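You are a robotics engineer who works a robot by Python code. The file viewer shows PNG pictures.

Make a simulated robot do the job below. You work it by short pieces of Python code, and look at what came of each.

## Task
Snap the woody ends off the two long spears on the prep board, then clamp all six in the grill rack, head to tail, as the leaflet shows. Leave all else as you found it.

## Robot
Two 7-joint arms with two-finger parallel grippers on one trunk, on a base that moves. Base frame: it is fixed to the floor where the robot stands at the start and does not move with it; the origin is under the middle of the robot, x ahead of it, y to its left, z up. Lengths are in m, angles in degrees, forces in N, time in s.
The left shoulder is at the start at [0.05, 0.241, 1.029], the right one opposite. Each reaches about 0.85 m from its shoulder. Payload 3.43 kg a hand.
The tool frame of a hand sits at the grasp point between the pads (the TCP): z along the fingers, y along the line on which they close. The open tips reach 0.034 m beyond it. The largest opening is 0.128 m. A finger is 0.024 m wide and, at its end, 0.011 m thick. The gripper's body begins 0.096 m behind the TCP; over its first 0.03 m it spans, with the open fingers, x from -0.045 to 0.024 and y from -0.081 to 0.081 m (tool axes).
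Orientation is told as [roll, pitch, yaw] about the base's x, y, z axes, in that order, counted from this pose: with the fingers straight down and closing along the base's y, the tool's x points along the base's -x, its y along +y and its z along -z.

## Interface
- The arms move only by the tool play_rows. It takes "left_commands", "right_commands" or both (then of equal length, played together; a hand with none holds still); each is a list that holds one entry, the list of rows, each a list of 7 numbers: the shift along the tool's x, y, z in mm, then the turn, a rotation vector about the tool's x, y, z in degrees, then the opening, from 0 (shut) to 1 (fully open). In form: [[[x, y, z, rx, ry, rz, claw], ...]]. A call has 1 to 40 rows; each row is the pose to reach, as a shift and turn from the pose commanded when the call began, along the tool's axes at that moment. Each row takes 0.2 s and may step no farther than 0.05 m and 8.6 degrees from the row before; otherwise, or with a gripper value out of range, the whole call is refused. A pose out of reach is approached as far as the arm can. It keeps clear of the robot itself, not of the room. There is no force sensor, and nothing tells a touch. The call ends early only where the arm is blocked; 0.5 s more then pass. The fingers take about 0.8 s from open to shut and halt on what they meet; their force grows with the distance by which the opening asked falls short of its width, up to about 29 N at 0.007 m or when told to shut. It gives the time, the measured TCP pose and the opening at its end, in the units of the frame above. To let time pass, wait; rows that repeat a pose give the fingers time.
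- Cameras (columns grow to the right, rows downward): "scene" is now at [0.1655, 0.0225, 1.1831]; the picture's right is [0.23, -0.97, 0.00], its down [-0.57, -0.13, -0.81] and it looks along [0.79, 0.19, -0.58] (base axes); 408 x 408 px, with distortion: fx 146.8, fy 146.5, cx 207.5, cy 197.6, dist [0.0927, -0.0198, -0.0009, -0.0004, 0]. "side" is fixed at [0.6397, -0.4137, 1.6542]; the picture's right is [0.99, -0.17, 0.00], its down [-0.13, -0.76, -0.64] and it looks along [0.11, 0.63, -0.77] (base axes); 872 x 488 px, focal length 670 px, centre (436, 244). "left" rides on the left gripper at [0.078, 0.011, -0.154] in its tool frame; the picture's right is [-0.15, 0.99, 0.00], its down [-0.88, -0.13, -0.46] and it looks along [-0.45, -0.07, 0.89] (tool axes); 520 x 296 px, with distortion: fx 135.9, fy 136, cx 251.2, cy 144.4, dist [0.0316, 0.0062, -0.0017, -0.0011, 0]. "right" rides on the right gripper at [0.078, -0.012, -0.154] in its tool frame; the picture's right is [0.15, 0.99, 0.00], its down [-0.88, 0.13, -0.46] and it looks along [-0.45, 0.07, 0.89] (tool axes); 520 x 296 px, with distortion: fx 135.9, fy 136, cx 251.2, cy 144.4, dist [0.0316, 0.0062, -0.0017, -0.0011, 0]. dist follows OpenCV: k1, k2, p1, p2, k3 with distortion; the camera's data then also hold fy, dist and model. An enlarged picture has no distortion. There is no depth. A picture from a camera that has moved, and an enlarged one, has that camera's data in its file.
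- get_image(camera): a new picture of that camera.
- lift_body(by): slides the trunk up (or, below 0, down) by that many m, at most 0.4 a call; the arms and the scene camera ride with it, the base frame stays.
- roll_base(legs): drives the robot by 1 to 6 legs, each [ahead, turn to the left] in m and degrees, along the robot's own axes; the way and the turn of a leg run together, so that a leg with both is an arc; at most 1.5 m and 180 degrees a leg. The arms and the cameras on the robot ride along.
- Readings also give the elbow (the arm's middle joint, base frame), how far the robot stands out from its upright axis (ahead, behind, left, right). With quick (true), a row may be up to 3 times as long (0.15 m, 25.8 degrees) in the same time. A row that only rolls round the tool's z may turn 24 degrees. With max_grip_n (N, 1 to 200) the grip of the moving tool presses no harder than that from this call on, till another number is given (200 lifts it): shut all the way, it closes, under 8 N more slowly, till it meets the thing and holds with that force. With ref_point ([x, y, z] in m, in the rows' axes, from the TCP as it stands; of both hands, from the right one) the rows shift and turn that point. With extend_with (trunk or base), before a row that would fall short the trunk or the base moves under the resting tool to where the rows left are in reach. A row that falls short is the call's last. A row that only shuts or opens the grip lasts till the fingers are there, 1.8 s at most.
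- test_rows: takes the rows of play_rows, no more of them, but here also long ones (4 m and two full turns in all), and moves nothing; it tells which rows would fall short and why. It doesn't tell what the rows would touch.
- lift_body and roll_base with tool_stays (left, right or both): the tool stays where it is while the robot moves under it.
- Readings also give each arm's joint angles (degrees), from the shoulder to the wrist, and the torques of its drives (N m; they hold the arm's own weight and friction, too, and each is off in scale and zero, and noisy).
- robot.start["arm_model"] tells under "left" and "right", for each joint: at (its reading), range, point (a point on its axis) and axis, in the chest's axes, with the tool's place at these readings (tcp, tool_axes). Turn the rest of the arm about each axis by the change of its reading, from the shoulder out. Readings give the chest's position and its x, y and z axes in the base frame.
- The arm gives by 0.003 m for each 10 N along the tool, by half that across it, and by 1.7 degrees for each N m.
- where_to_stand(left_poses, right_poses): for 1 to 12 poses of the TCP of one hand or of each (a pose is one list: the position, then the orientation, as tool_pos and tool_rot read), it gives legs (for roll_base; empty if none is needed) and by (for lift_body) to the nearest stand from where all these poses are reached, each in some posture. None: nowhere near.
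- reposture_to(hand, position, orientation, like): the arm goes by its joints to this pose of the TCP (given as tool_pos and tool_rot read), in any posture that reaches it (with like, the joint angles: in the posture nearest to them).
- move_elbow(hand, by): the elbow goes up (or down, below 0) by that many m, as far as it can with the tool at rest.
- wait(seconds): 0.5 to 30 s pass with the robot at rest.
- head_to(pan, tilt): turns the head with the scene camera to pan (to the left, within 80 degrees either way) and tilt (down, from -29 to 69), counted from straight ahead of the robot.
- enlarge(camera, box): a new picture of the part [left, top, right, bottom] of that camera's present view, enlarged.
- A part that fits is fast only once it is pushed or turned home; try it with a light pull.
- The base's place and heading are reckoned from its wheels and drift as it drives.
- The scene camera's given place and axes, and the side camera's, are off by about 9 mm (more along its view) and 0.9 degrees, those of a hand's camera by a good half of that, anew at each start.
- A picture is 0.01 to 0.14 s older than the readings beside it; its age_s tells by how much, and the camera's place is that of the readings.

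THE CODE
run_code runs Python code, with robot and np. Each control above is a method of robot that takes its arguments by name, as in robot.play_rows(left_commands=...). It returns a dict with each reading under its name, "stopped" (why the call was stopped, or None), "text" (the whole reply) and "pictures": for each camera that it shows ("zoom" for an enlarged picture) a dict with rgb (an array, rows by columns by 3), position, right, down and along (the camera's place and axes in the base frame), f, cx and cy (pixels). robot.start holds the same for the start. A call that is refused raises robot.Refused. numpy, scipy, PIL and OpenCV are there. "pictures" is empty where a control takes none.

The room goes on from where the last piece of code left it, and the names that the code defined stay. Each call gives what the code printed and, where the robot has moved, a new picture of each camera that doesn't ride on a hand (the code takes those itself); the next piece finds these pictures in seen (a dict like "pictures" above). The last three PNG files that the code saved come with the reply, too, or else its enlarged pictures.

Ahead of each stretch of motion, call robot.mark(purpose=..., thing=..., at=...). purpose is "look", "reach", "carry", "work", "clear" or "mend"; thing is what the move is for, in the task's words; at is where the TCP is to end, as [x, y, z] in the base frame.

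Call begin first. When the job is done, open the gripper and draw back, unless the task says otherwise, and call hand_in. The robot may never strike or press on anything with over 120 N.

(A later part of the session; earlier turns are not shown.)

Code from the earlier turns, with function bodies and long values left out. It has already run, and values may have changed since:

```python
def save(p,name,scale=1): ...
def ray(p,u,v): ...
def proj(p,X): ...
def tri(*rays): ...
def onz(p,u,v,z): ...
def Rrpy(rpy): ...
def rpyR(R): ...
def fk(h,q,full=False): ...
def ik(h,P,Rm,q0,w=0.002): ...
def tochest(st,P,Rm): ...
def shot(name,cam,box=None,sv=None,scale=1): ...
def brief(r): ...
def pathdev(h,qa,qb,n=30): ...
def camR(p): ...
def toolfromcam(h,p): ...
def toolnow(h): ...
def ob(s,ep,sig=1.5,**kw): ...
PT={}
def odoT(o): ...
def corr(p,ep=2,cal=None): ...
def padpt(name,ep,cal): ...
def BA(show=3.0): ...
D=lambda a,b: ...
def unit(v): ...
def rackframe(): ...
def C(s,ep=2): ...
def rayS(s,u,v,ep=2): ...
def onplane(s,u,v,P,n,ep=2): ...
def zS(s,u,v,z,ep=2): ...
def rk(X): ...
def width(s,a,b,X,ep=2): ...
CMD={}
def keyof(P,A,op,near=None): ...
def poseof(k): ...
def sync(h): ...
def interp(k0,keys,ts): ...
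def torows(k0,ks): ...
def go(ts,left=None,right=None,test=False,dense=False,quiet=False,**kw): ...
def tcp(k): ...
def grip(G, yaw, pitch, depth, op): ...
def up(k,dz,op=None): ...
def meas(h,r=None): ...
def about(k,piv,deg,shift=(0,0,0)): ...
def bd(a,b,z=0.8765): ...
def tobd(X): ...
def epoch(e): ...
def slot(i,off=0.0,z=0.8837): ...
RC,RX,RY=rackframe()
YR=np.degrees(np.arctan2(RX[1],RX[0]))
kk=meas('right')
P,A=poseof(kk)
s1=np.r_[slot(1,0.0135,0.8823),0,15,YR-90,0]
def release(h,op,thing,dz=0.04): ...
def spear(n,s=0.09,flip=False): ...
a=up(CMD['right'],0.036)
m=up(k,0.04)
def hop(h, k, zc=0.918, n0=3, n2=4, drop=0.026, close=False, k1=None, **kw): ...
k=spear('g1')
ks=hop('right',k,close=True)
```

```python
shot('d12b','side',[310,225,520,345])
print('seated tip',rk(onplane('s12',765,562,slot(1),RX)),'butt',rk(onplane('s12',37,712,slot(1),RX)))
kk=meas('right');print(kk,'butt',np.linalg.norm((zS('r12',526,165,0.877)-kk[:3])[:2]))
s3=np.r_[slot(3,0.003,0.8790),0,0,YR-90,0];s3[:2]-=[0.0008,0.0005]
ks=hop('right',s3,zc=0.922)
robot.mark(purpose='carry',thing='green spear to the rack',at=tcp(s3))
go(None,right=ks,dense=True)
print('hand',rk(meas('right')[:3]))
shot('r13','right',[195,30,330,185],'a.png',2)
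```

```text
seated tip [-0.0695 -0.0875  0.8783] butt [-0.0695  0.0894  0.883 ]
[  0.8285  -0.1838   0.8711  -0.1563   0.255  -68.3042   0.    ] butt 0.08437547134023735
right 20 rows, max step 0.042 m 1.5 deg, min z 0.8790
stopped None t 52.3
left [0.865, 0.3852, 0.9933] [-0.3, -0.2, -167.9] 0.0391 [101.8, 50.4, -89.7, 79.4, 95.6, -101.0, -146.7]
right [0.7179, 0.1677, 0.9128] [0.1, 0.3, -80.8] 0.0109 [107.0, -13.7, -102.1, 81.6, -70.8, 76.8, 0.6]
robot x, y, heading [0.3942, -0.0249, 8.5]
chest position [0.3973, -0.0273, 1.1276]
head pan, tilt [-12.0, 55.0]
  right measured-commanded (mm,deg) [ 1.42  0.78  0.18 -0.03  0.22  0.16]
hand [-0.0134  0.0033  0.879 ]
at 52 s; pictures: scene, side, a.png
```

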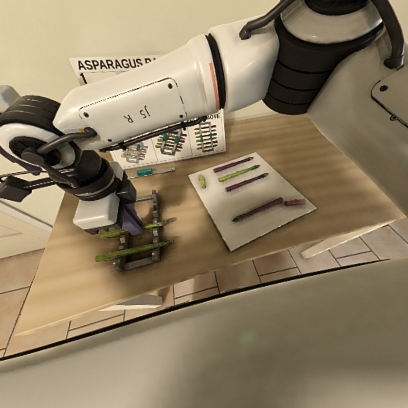

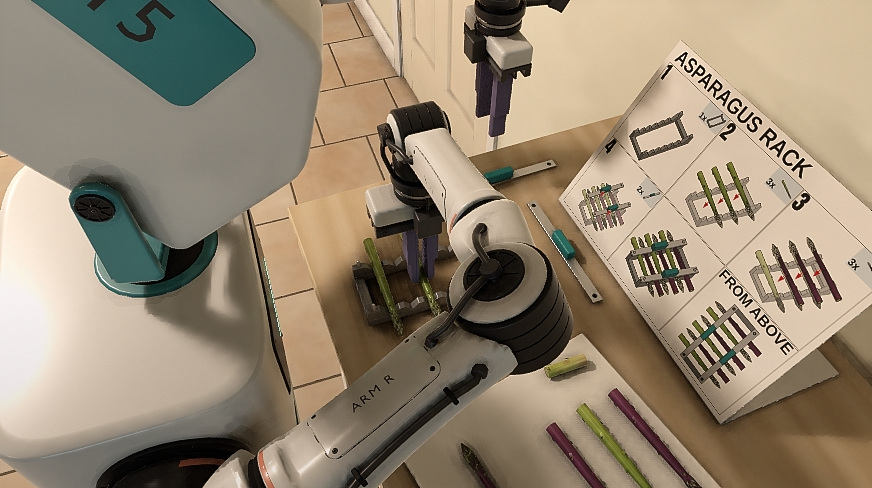

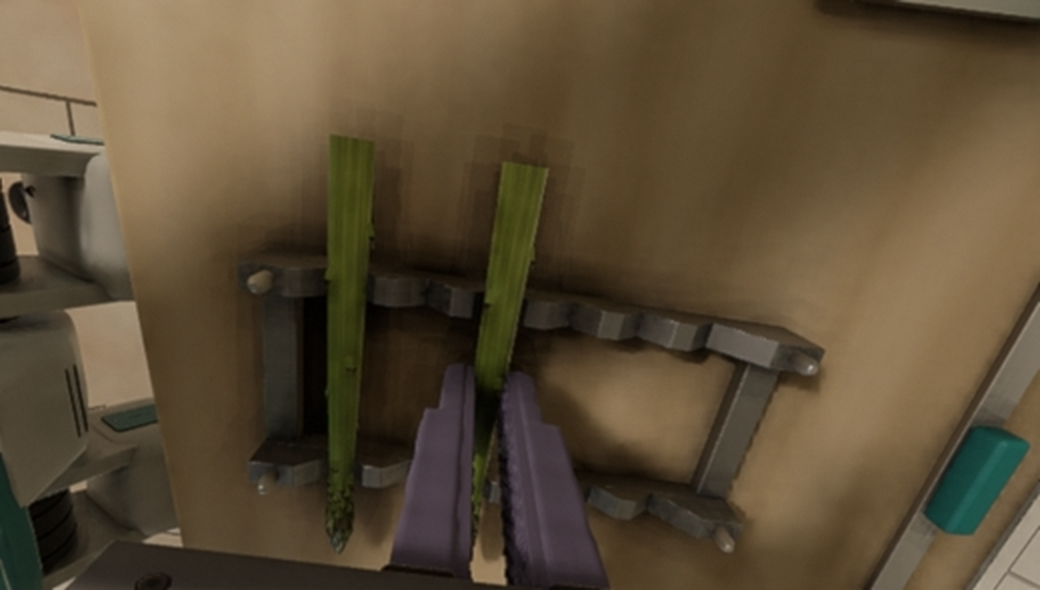

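```python
release('right',0.026,'green spear')
k=spear('g2');k[2]=0.8704;k[:2]-=[0.0008,0.0008]
ks=hop('right',k,close=True)
robot.mark(purpose='reach',thing='green spear',at=tcp(k))
r=go(None,right=ks,dense=True)
shot('r14','right',[195,30,330,185],'b.png',2)
shot('s14','scene',[95,185,195,285],'c.png',2.4)
assert 0.009<r['right_opening']<0.016
s5=np.r_[slot(5,0.003,0.8790),0,0,YR-90,0];s5[:2]-=[0.0011,0.0005]
ks=hop('right',s5,zc=0.922)
t=go(None,right=ks,dense=True,test=True)
assert 'every row is in reach' in t['text']
robot.mark(purpose='carry',thing='green spear to the rack',at=tcp(s5))
go(None,right=ks,dense=True)
print('hand',rk(meas('right')[:3]))
shot('r15','right',[195,30,330,185],'a.png',2)
```

```text
stopped None t 53.1
left [0.865, 0.3852, 0.9934] [-0.3, -0.2, -167.9] 0.0391 [101.8, 50.4, -89.7, 79.4, 95.6, -101.0, -146.7]
right [0.7177, 0.1677, 0.9128] [0.1, 0.3, -80.8] 0.0259 [107.0, -13.8, -102.1, 81.6, -70.8, 76.8, 0.6]
robot x, y, heading [0.3942, -0.0249, 8.5]
chest position [0.3973, -0.0273, 1.1276]
head pan, tilt [-12.0, 55.0]
  right measured-commanded (mm,deg) [ 1.25  0.86 -0.01  0.02  0.25  0.15]
right 21 rows, max step 0.043 m 1.5 deg, min z 0.8704
stopped None t 59.2
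left [0.865, 0.3852, 0.9934] [-0.3, -0.2, -167.9] 0.0391 [101.8, 50.4, -89.7, 79.4, 95.6, -101.0, -146.7]
right [0.9185, -0.1492, 0.9059] [-0.1, 0.0, -67.7] 0.0108 [104.6, 38.0, -108.0, 92.6, -78.8, 80.7, -52.0]
robot x, y, heading [0.3942, -0.0249, 8.5]
chest position [0.3972, -0.0271, 1.1292]
head pan, tilt [-12.0, 55.0]
  right measured-commanded (mm,deg) [ 1.42  1.64  1.67 -0.09  0.07 -0.08]
right 20 rows, max step 0.041 m 1.5 deg, min z 0.8790
every row is in reach
right 20 rows, max step 0.041 m 1.5 deg, min z 0.8790
stopped None t 63.5
left [0.865, 0.3852, 0.9933] [-0.3, -0.2, -167.9] 0.0391 [101.9, 50.4, -89.6, 79.3, 95.7, -101.1, -146.7]
right [0.7728, 0.1778, 0.9149] [0.0, 0.1, -80.7] 0.0108 [104.5, -14.7, -102.8, 69.5, -70.8, 79.8, -10.0]
robot x, y, heading [0.3942, -0.0249, 8.5]
chest position [0.397, -0.0273, 1.127]
head pan, tilt [-12.0, 55.0]
  right measured-commanded (mm,deg) [0.88 0.33 1.49 0.04 0.14 0.31]
hand [0.0419 0.0037 0.8807]
at 64 s; pictures: scene, side, b.png, c.png, a.png
```

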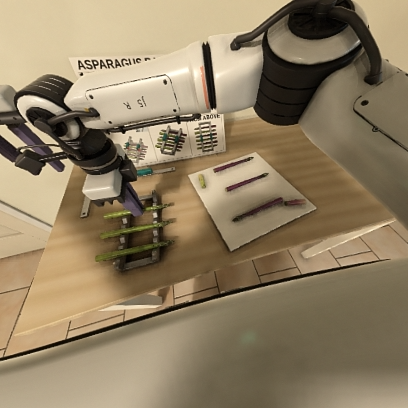

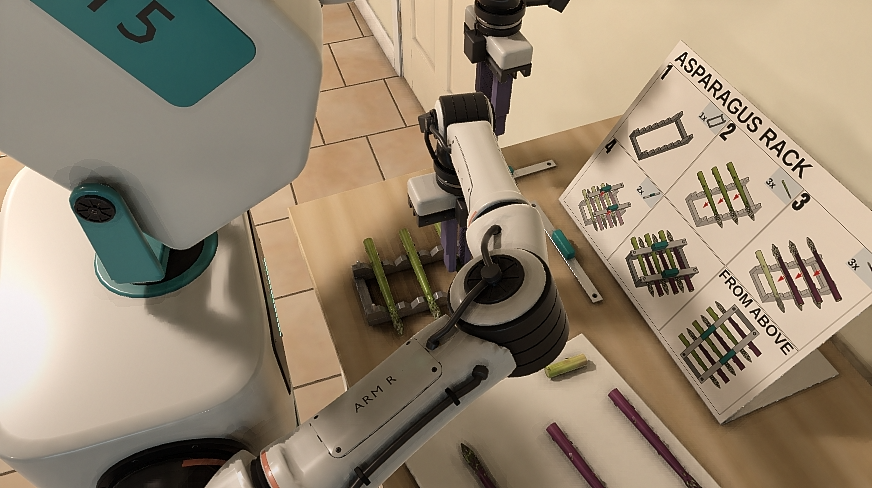

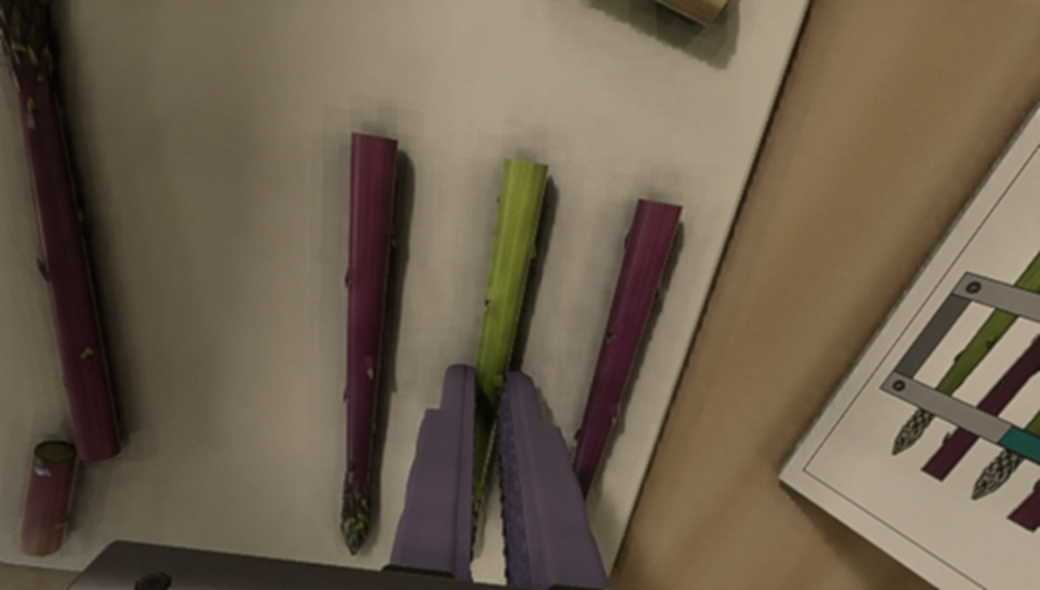

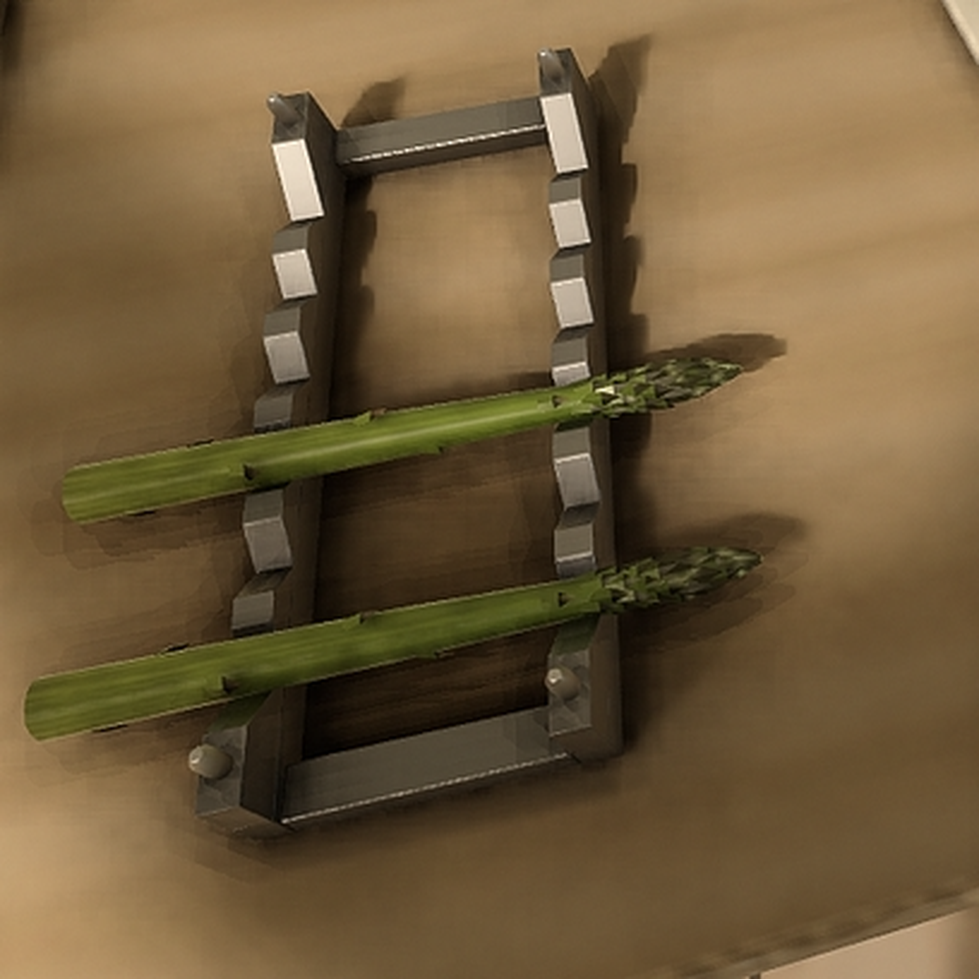

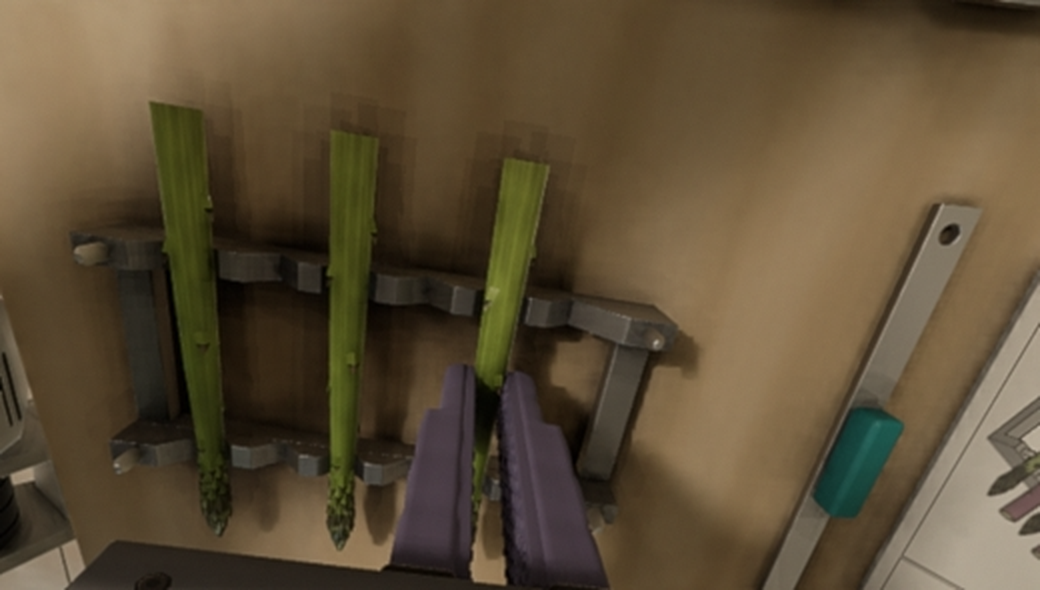

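```python
shot('s15','scene',[205,150,315,240],'a.png',2.4)
print(zS('s7',373,641,0.8745),zS('s7',722,487,0.8765),zS('r12',331,489,0.8765))
```

```text
[ 0.7275 -0.0895  0.8745] [ 0.791  -0.2542  0.8765] [ 0.7919 -0.2545  0.8765]
at 64 s; pictures: a.png
```

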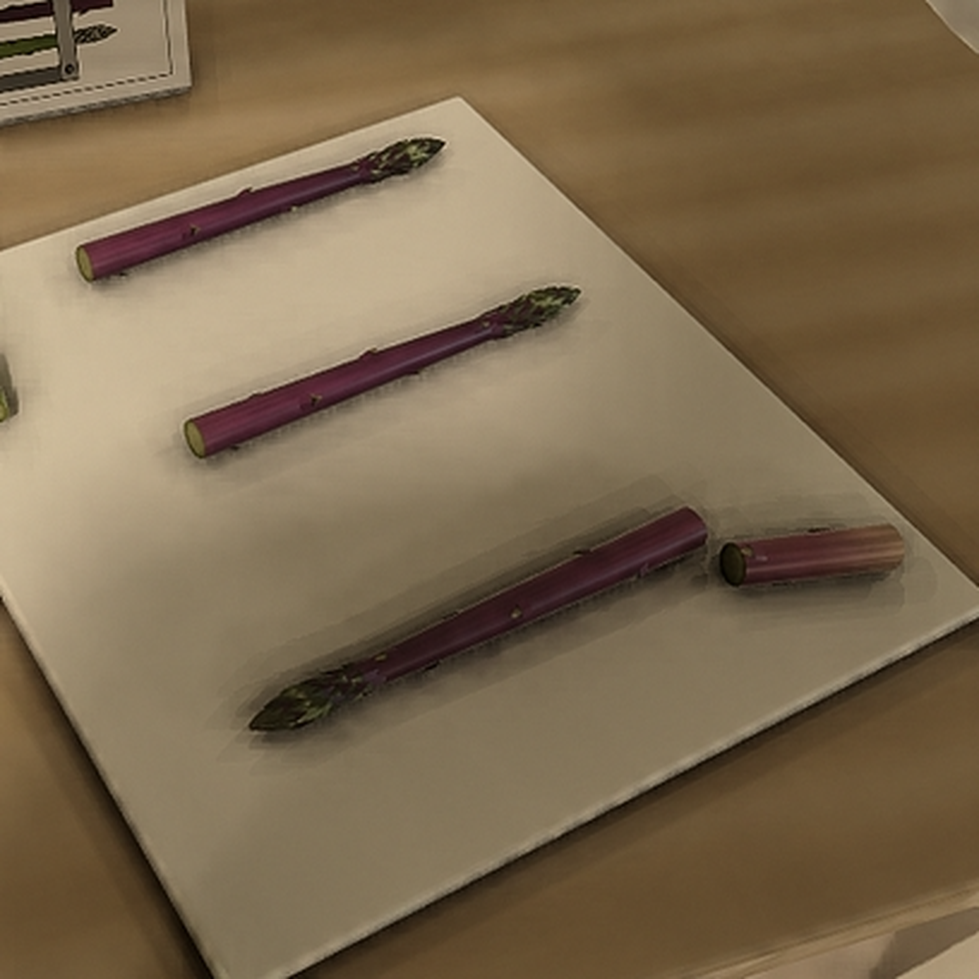

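```python
print(zS('s15',249,727,0.8745),zS('s15',696,526,0.8765),zS('s15',194,439,0.8772),PT['p1b'],zS('s15',85,262,0.8768),PT['p2b'])
PTq={'t':np.array([0.7275,-0.0895,0.8745]),'b':np.array([0.7914,-0.2543,0.8765])}
d=unit(PTq['b']-PTq['t']);G=PTq['t']+d*0.091
k=np.r_[G[0]-0.001,G[1]-0.001,0.8700,0,0,np.degrees(np.arctan2(d[1],d[0])),0.036];print(k)
release('right',0.026,'green spear')
ks=hop('right',k,close=True)
robot.mark(purpose='reach',thing='trimmed purple spear',at=tcp(k))
r=go(None,right=ks,dense=True)
shot('r16','right',[195,30,330,185],'b.png',2)
assert 0.009<r['right_opening']<0.016
kk=meas('right');print(kk)
s2=np.r_[slot(2,-0.003,0.8800),0,0,YR-90,0];s2[:2]-=[0.0011,0.0005]
ks=hop('right',s2,zc=0.922,n2=5)
robot.mark(purpose='carry',thing='trimmed purple spear to the rack',at=tcp(s2))
go(None,right=ks,dense=True)
print('hand',rk(meas('right')[:3]))
shot('r17','right',[195,30,330,185],'a.png',2)
shot('d17','side',[320,225,490,345],'c.png')
```

```text
[ 0.727  -0.0901  0.8745] [ 0.792  -0.2551  0.8765] [ 0.8395 -0.088   0.8772] [ 0.8397 -0.0882  0.8775] [ 0.931  -0.0572  0.8768] [ 0.9302 -0.0574  0.8771]
[  0.7594  -0.1753   0.87     0.       0.     -68.8066   0.036 ]
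stopped None t 64.3
left [0.865, 0.3852, 0.9934] [-0.3, -0.2, -167.9] 0.0391 [101.9, 50.3, -89.6, 79.3, 95.7, -101.1, -146.7]
right [0.7728, 0.1778, 0.9149] [0.0, 0.1, -80.7] 0.0257 [104.5, -14.7, -102.8, 69.5, -70.8, 79.8, -10.0]
robot x, y, heading [0.3942, -0.0249, 8.5]
chest position [0.3969, -0.0273, 1.127]
head pan, tilt [-12.0, 55.0]
  right measured-commanded (mm,deg) [1.1  1.22 1.7  0.03 0.13 0.28]
right 20 rows, max step 0.044 m 1.5 deg, min z 0.8700
stopped None t 70.0
left [0.865, 0.3852, 0.9934] [-0.3, -0.2, -167.9] 0.0391 [101.9, 50.4, -89.7, 79.4, 95.6, -101.1, -146.7]
right [0.7626, -0.1754, 0.9055] [-0.2, 0.0, -68.7] 0.0106 [111.6, 53.0, -111.0, 130.3, -82.2, 79.3, -28.6]
robot x, y, heading [0.3942, -0.0249, 8.5]
chest position [0.3968, -0.0276, 1.1283]
head pan, tilt [-12.0, 55.0]
  right measured-commanded (mm,deg) [-0.94 -0.01  0.89 -0.15 -0.03 -0.03]
[  0.7605  -0.1754   0.8712  -0.1659  -0.0214 -68.7929   0.    ]
right 20 rows, max step 0.042 m 1.5 deg, min z 0.8800
stopped None t 74.3
left [0.865, 0.3853, 0.9934] [-0.3, -0.2, -167.9] 0.0391 [101.7, 50.4, -89.7, 79.4, 95.6, -100.9, -146.7]
right [0.6906, 0.1582, 0.916] [0.0, -0.1, -81.0] 0.0106 [109.4, -13.3, -102.3, 87.8, -69.8, 74.8, 5.7]
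robot x, y, heading [0.3942, -0.0249, 8.5]
chest position [0.3963, -0.0274, 1.1295]
head pan, tilt [-12.0, 55.0]
  right measured-commanded (mm,deg) [ 1.49  0.86  1.69  0.06 -0.15 -0.07]
hand [-0.0416 -0.0023  0.8818]
at 74 s; pictures: scene, side, b.png, a.png, c.png
```

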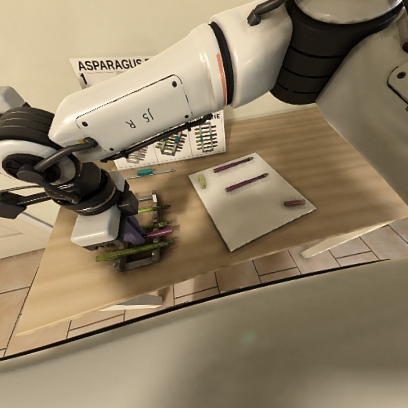

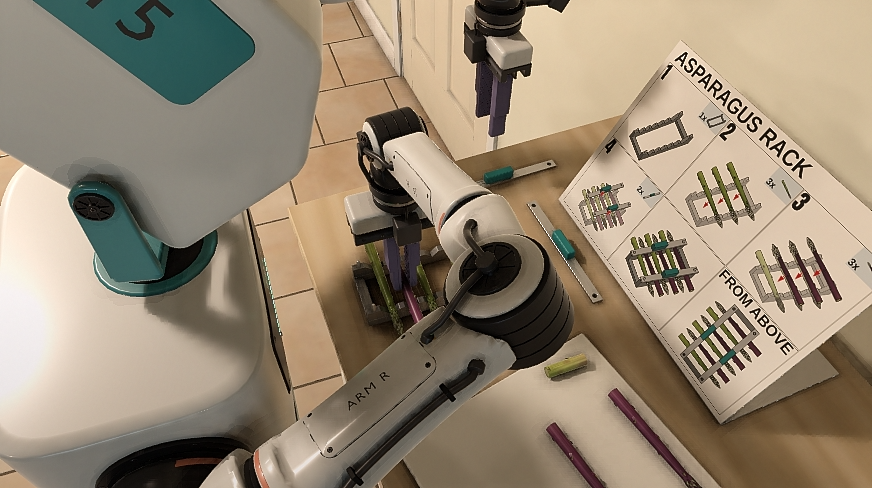

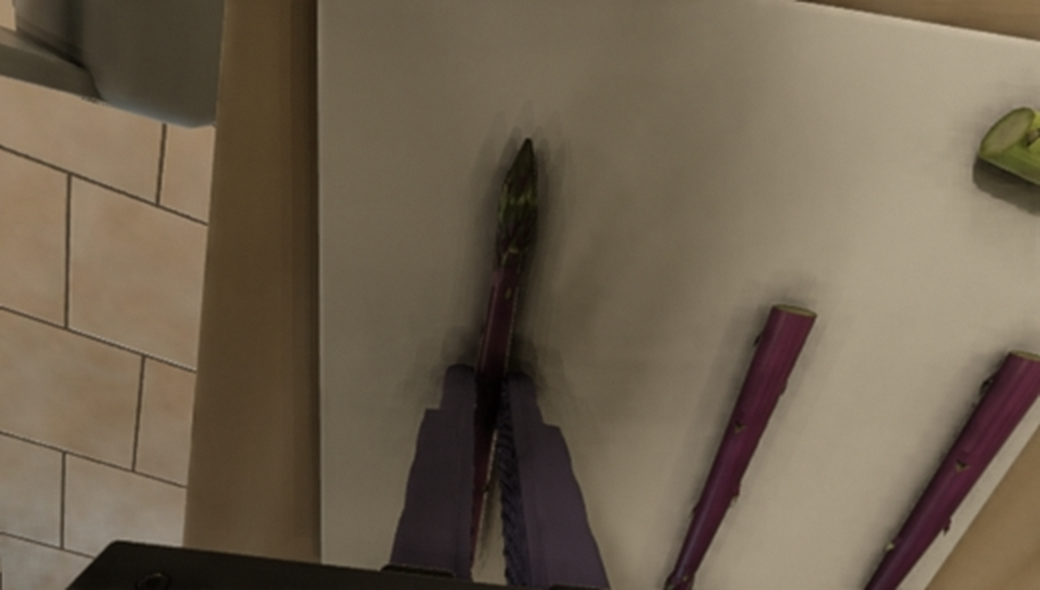

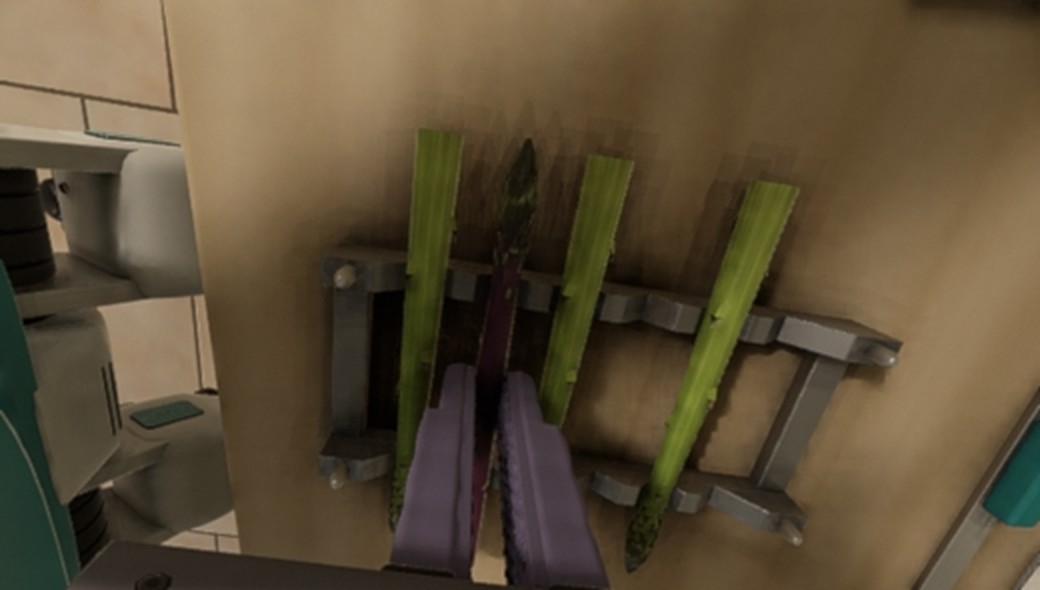

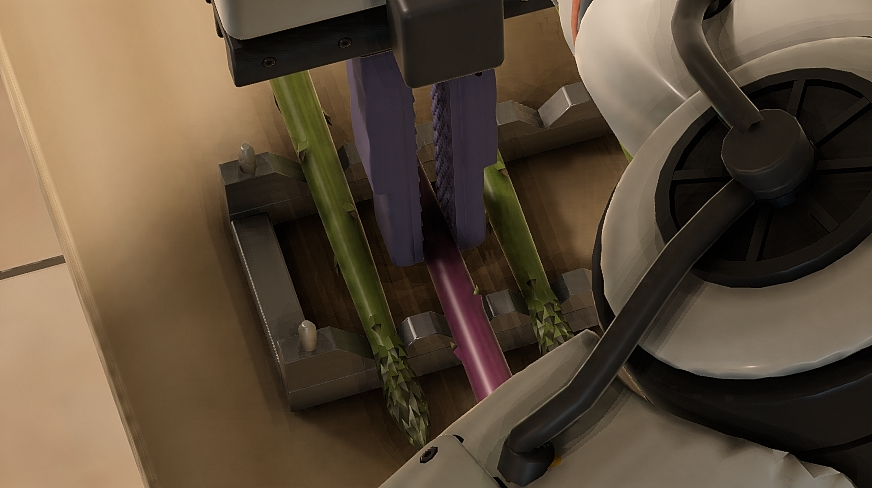

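```python
def trap(n,ramp=3):
    t=np.arange(n)+0.5;w=np.minimum(1,np.minimum(t,n-t)/ramp);w=0.5-0.5*np.cos(np.pi*w);return np.cumsum(w)/w.sum()
def hop(h,k,zc=0.918,n0=3,n2=4,drop=0.026,close=False,ramp=4):
    k0=CMD[h];k=np.array(k,float);za=max(k0[2],zc-0.006);zb=max(k[2],min(k[2]+drop,zc))
    for n in range(4,34):
        s=np.r_[np.zeros(n0),trap(n,min(ramp,n/2)),np.ones(n2)]
        ks=k0+np.outer(s,k-k0)
        zk=[za,max(zc,za+0.001),max(zc,za+0.001),zb];zt=[n0,n0+n*0.3,n0+n*0.75,n0+n]
        if n2: zk.append(k[2]);zt.append(n0+n+n2)
        if n0==0: zk,zt=zk[1:],zt[1:]
        ks[:,2]=interp([k0[2]],[[z] for z in zk],zt)[:,0]
        _,ms,mr=torows(k0,ks)
        if ms<0.04 and mr<8.4: break
    if close: ks=np.vstack([ks,up(k,0,0)])
    return ks
release('right',0.0185,'trimmed purple spear')
k=spear('p1',flip=True);k[2]=0.8700;k[:2]-=[0.001,0.001];print(k)
ks=hop('right',k,close=True)
t=go(None,right=ks,dense=True,test=True)
assert 'every row is in reach' in t['text']
robot.mark(purpose='reach',thing='purple spear',at=tcp(k))
r=go(None,right=ks,dense=True)
shot('r18','right',[195,30,330,185],'b.png',2)
shot('s18','scene',[95,185,195,285],'c.png',2.4)
print(meas('right'))
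```

```text
stopped None t 75.3
left [0.8649, 0.3852, 0.9934] [-0.3, -0.2, -167.9] 0.0391 [101.7, 50.4, -89.7, 79.4, 95.6, -100.9, -146.7]
right [0.6905, 0.1581, 0.9163] [0.1, -0.1, -81.0] 0.0189 [109.5, -13.3, -102.3, 87.8, -69.7, 74.8, 5.7]
robot x, y, heading [0.3942, -0.0249, 8.5]
chest position [0.3963, -0.0275, 1.1294]
head pan, tilt [-12.0, 55.0]
  right measured-commanded (mm,deg) [ 0.99  1.1   2.04  0.05 -0.13 -0.07]
[   0.8712   -0.1683    0.87      0.        0.     -247.6645    0.036 ]
right 32 rows, max step 0.019 m 8.3 deg, min z 0.8700
every row is in reach
right 32 rows, max step 0.019 m 8.3 deg, min z 0.8700
stopped None t 83.8
left [0.865, 0.3852, 0.9934] [-0.3, -0.2, -167.9] 0.0391 [101.9, 50.4, -89.7, 79.3, 95.6, -101.1, -146.7]
right [0.8727, -0.1668, 0.9048] [0.0, -0.1, 112.4] 0.0107 [120.1, 39.9, -127.0, 105.4, -71.1, 69.1, 130.6]
robot x, y, heading [0.3942, -0.0249, 8.5]
chest position [0.3966, -0.0279, 1.128]
head pan, tilt [-12.0, 55.0]
  right measured-commanded (mm,deg) [ 0.69  1.07  0.05  0.01 -0.05 -0.07]
[   0.8723   -0.167     0.8704    0.0097   -0.0625 -247.6973    0.    ]
at 84 s; pictures: scene, side, b.png, c.png
```

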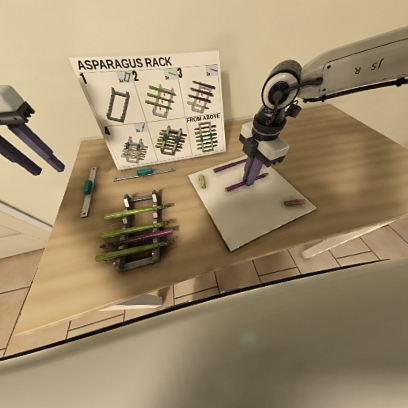

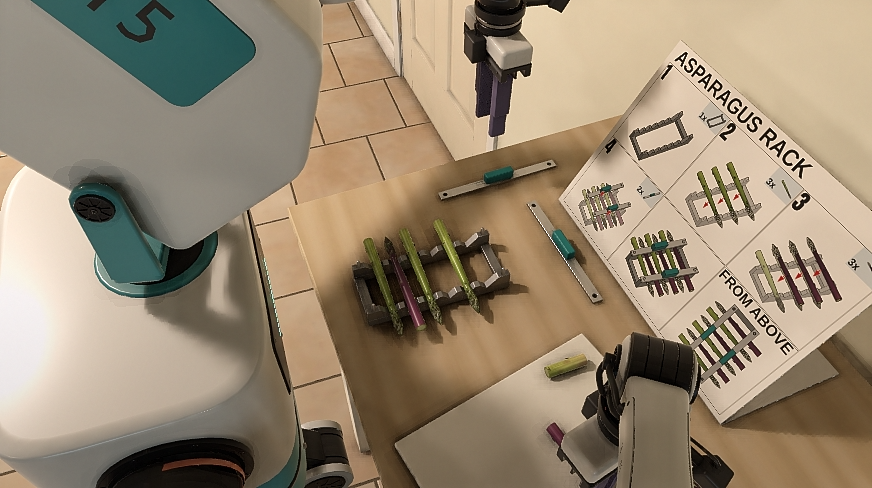

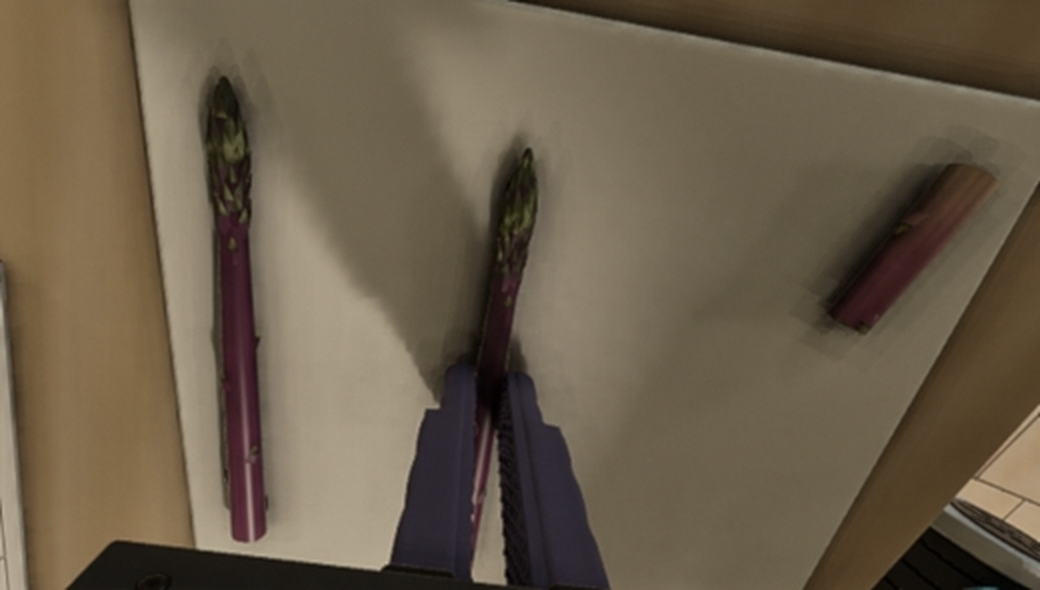

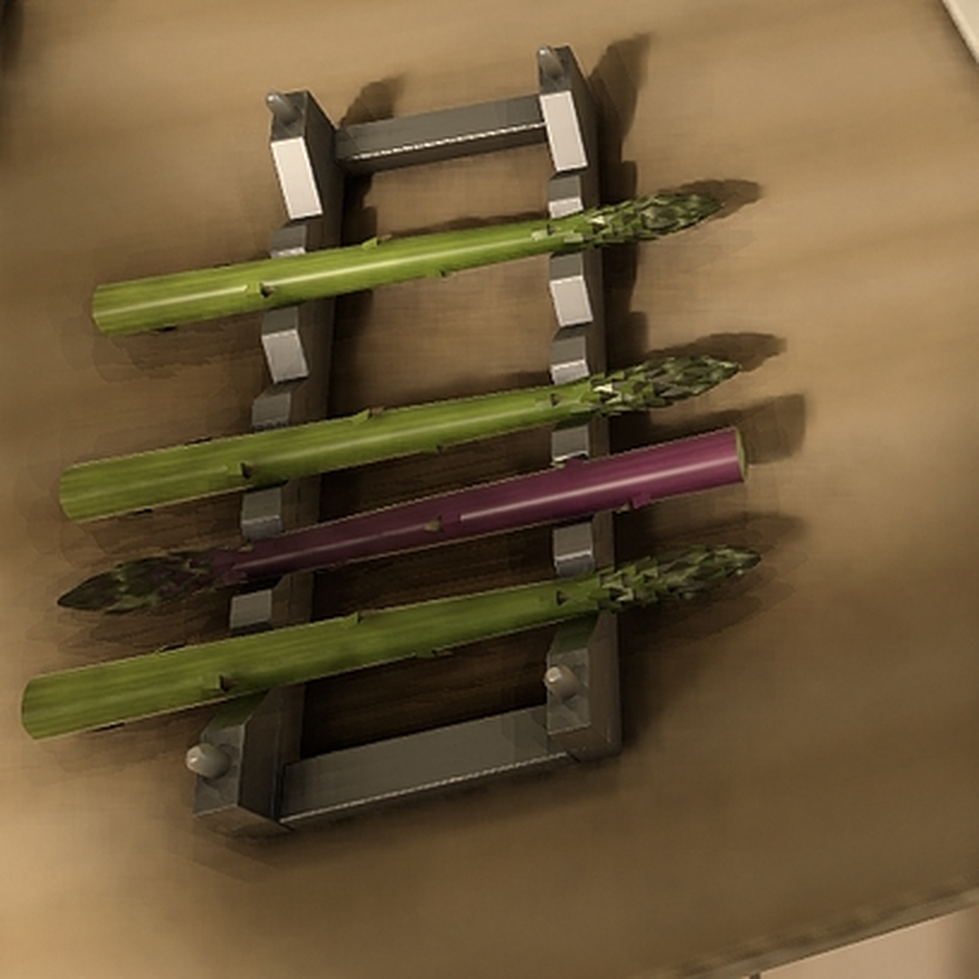

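```python
kk=meas('right');print('tip dist',np.linalg.norm((zS('r18',529,149,0.8745)-kk[:3])[:2]))
s4=np.r_[slot(4,-0.002,0.8792),0,0,YR-90,0];s4[:2]-=[0.0012,0.0007]
ks=hop('right',s4,zc=0.922,n2=5)
t=go(None,right=ks,dense=True,test=True)
assert 'every row is in reach' in t['text']
robot.mark(purpose='carry',thing='purple spear to the rack',at=tcp(s4))
go(None,right=ks,dense=True)
print('hand',rk(meas('right')[:3]))
shot('r19','right',[195,30,330,185],'a.png',2)
```

```text
tip dist 0.089154249317567
right 32 rows, max step 0.021 m 8.3 deg, min z 0.8792
every row is in reach
right 32 rows, max step 0.021 m 8.3 deg, min z 0.8792
stopped None t 90.5
left [0.865, 0.3853, 0.9933] [-0.3, -0.2, -167.9] 0.0391 [101.9, 50.4, -89.7, 79.4, 95.6, -101.1, -146.7]
right [0.7453, 0.1681, 0.9163] [-0.2, 0.1, -81.0] 0.0109 [102.6, -12.5, -99.0, 76.9, -75.0, 81.5, -3.3]
robot x, y, heading [0.3942, -0.0249, 8.5]
chest position [0.3967, -0.0279, 1.1281]
head pan, tilt [-12.0, 55.0]
  right measured-commanded (mm,deg) [ 1.39  0.56  1.58 -0.15  0.12 -0.03]
hand [ 0.0138 -0.0014  0.8815]
at 90 s; pictures: scene, side, a.png
```

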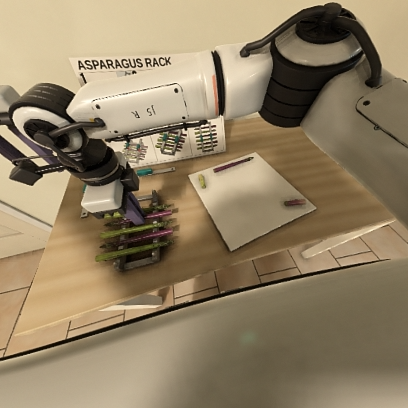

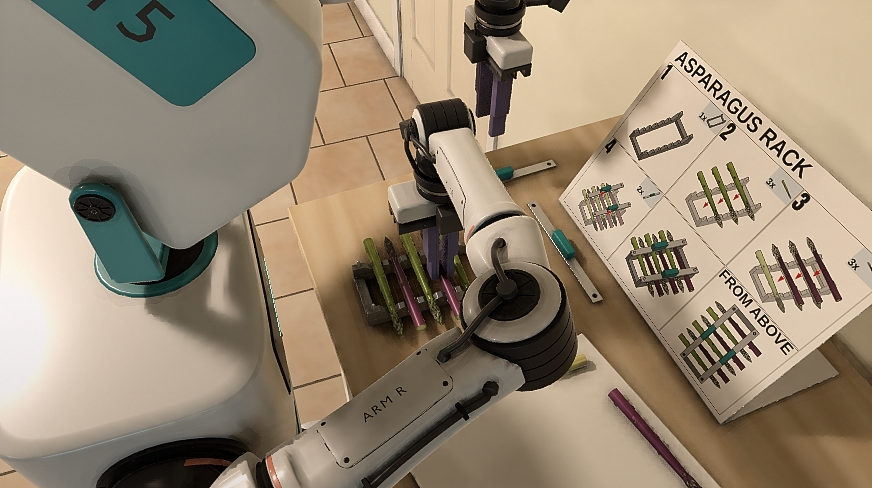

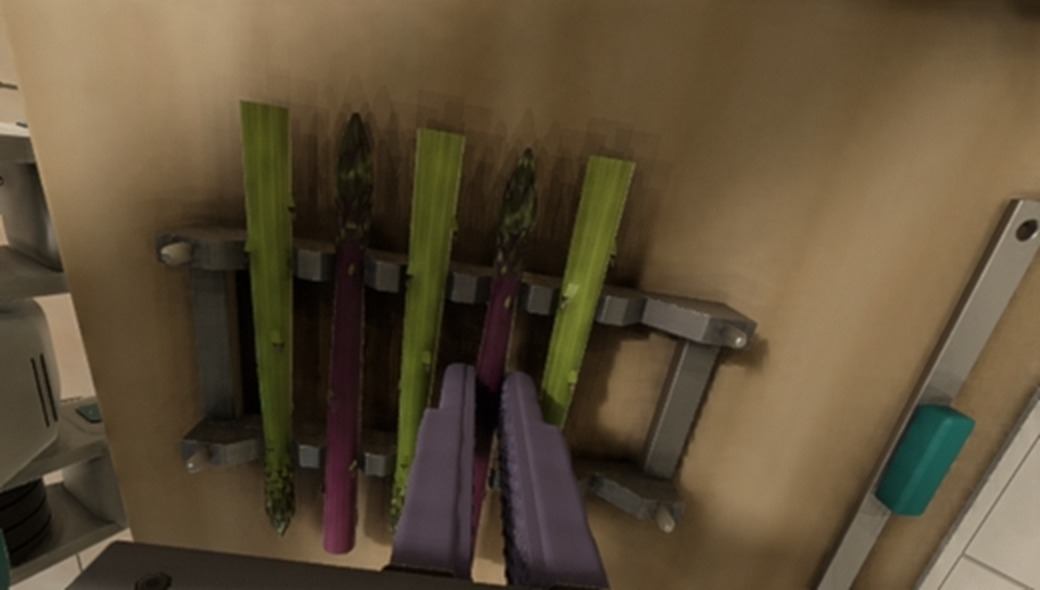

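```python
k=spear('p2');k[2]=0.8700;k[:2]-=[0.001,0.001];print(k)
s6=np.r_[slot(6,-0.002,0.8792),0,0,YR-270,0];s6[:2]-=[0.0012,0.0007]
chain=[up(CMD['right'],0.035),up(k,0.04),k,up(k,0.05)]
for s in np.linspace(0,1,13)[1:]: chain.append(up(k,0.05)*(1-s)+up(s6,0.04)*s)
chain.append(s6)
t=go(None,right=np.array(chain),dense=True,test=True)
```

```text
[  0.9619  -0.1368   0.87     0.       0.     -67.382    0.036 ]
right 17 rows, max step 0.373 m 16.1 deg, min z 0.8700
right hand would fall short: row 16, 17 (row 16: joint 7 at its end (1 is at the shoulder); short by 0.003 m and 20.0 degrees; another posture of the arm reaches the last pose; with extend_with the robot looks for a place from which the rows are in reach)
at 90 s; pictures: scene, side
```

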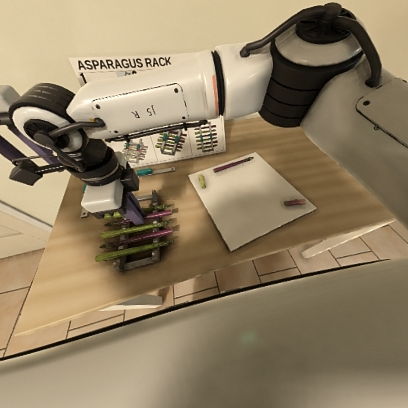

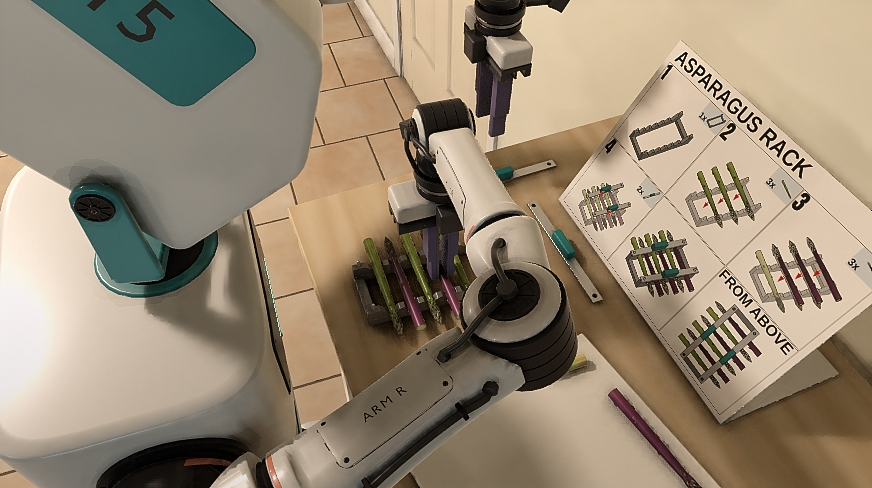

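```python
release('right',0.0185,'purple spear')
k=spear('p2',flip=True);k[2]=0.8702;k[:2]-=[0.001,0.001];print(k)
ks=hop('right',k,close=True)
t=go(None,right=ks,dense=True,test=True)
assert 'every row is in reach' in t['text']
robot.mark(purpose='reach',thing='purple spear',at=tcp(k))
r=go(None,right=ks,dense=True)
shot('r20','right',[195,30,330,185],'b.png',2)
shot('s20','scene',[95,185,195,285],'c.png',2.4)
assert 0.009<r['right_opening']<0.016
kk=meas('right');print(kk)
s6=np.r_[slot(6,-0.002,0.8790+(kk[2]-0.8704)),0,0,YR-90,0];s6[:2]-=[0.0012,0.0007]
ks=hop('right',s6,zc=0.924,n2=5,drop=0.03)
t=go(None,right=ks,dense=True,test=True)
assert 'every row is in reach' in t['text']
robot.mark(purpose='carry',thing='purple spear to the rack',at=tcp(s6))
go(None,right=ks,dense=True)
print('hand',rk(meas('right')[:3]))
shot('r21','right',[175,30,330,185],'a.png',2)
```

```text
stopped None t 91.2
left [0.865, 0.3852, 0.9933] [-0.3, -0.2, -167.9] 0.0391 [101.9, 50.4, -89.7, 79.4, 95.6, -101.1, -146.7]
right [0.7453, 0.168, 0.9161] [-0.2, 0.1, -80.9] 0.0188 [102.6, -12.5, -99.0, 77.0, -75.0, 81.5, -3.3]
robot x, y, heading [0.3942, -0.0249, 8.5]
chest position [0.3967, -0.0279, 1.1281]
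head pan, tilt [-12.0, 55.0]
  right measured-commanded (mm,deg) [ 0.91  1.22  2.24 -0.15  0.13 -0.05]
[   0.9619   -0.1368    0.8702    0.        0.     -247.382     0.036 ]
right 32 rows, max step 0.019 m 8.3 deg, min z 0.8702
every row is in reach
right 32 rows, max step 0.019 m 8.3 deg, min z 0.8702
stopped None t 99.7
left [0.865, 0.3852, 0.9934] [-0.3, -0.2, -167.9] 0.0391 [102.0, 50.3, -89.6, 79.3, 95.7, -101.2, -146.8]
right [0.9639, -0.1349, 0.9058] [0.2, 0.1, 112.5] 0.0109 [111.2, 27.4, -122.4, 78.1, -65.9, 73.6, 117.7]
robot x, y, heading [0.3942, -0.0249, 8.5]
chest position [0.397, -0.027, 1.1279]
head pan, tilt [-12.0, 55.0]
  right measured-commanded (mm,deg) [ 1.06  2.58  0.4   0.35 -0.1  -0.11]
[   0.9634   -0.1346    0.8712    0.3058   -0.0421 -247.4965    0.    ]
right 32 rows, max step 0.021 m 8.3 deg, min z 0.8798
every row is in reach
right 32 rows, max step 0.021 m 8.3 deg, min z 0.8798
stopped None t 106.4
left [0.865, 0.3853, 0.9934] [-0.3, -0.2, -167.9] 0.0391 [101.7, 50.4, -89.7, 79.4, 95.6, -100.9, -146.7]
right [0.8002, 0.1758, 0.9164] [0.1, 0.0, -81.0] 0.0105 [100.4, -14.5, -99.4, 63.6, -75.7, 83.9, -14.1]
robot x, y, heading [0.3942, -0.0249, 8.5]
chest position [0.3959, -0.0282, 1.1295]
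head pan, tilt [-12.0, 55.0]
  right measured-commanded (mm,deg) [ 0.74 -0.91  0.74  0.08 -0.03 -0.01]
hand [ 0.0689 -0.0027  0.8815]
at 106 s; pictures: scene, side, b.png, c.png, a.png
```

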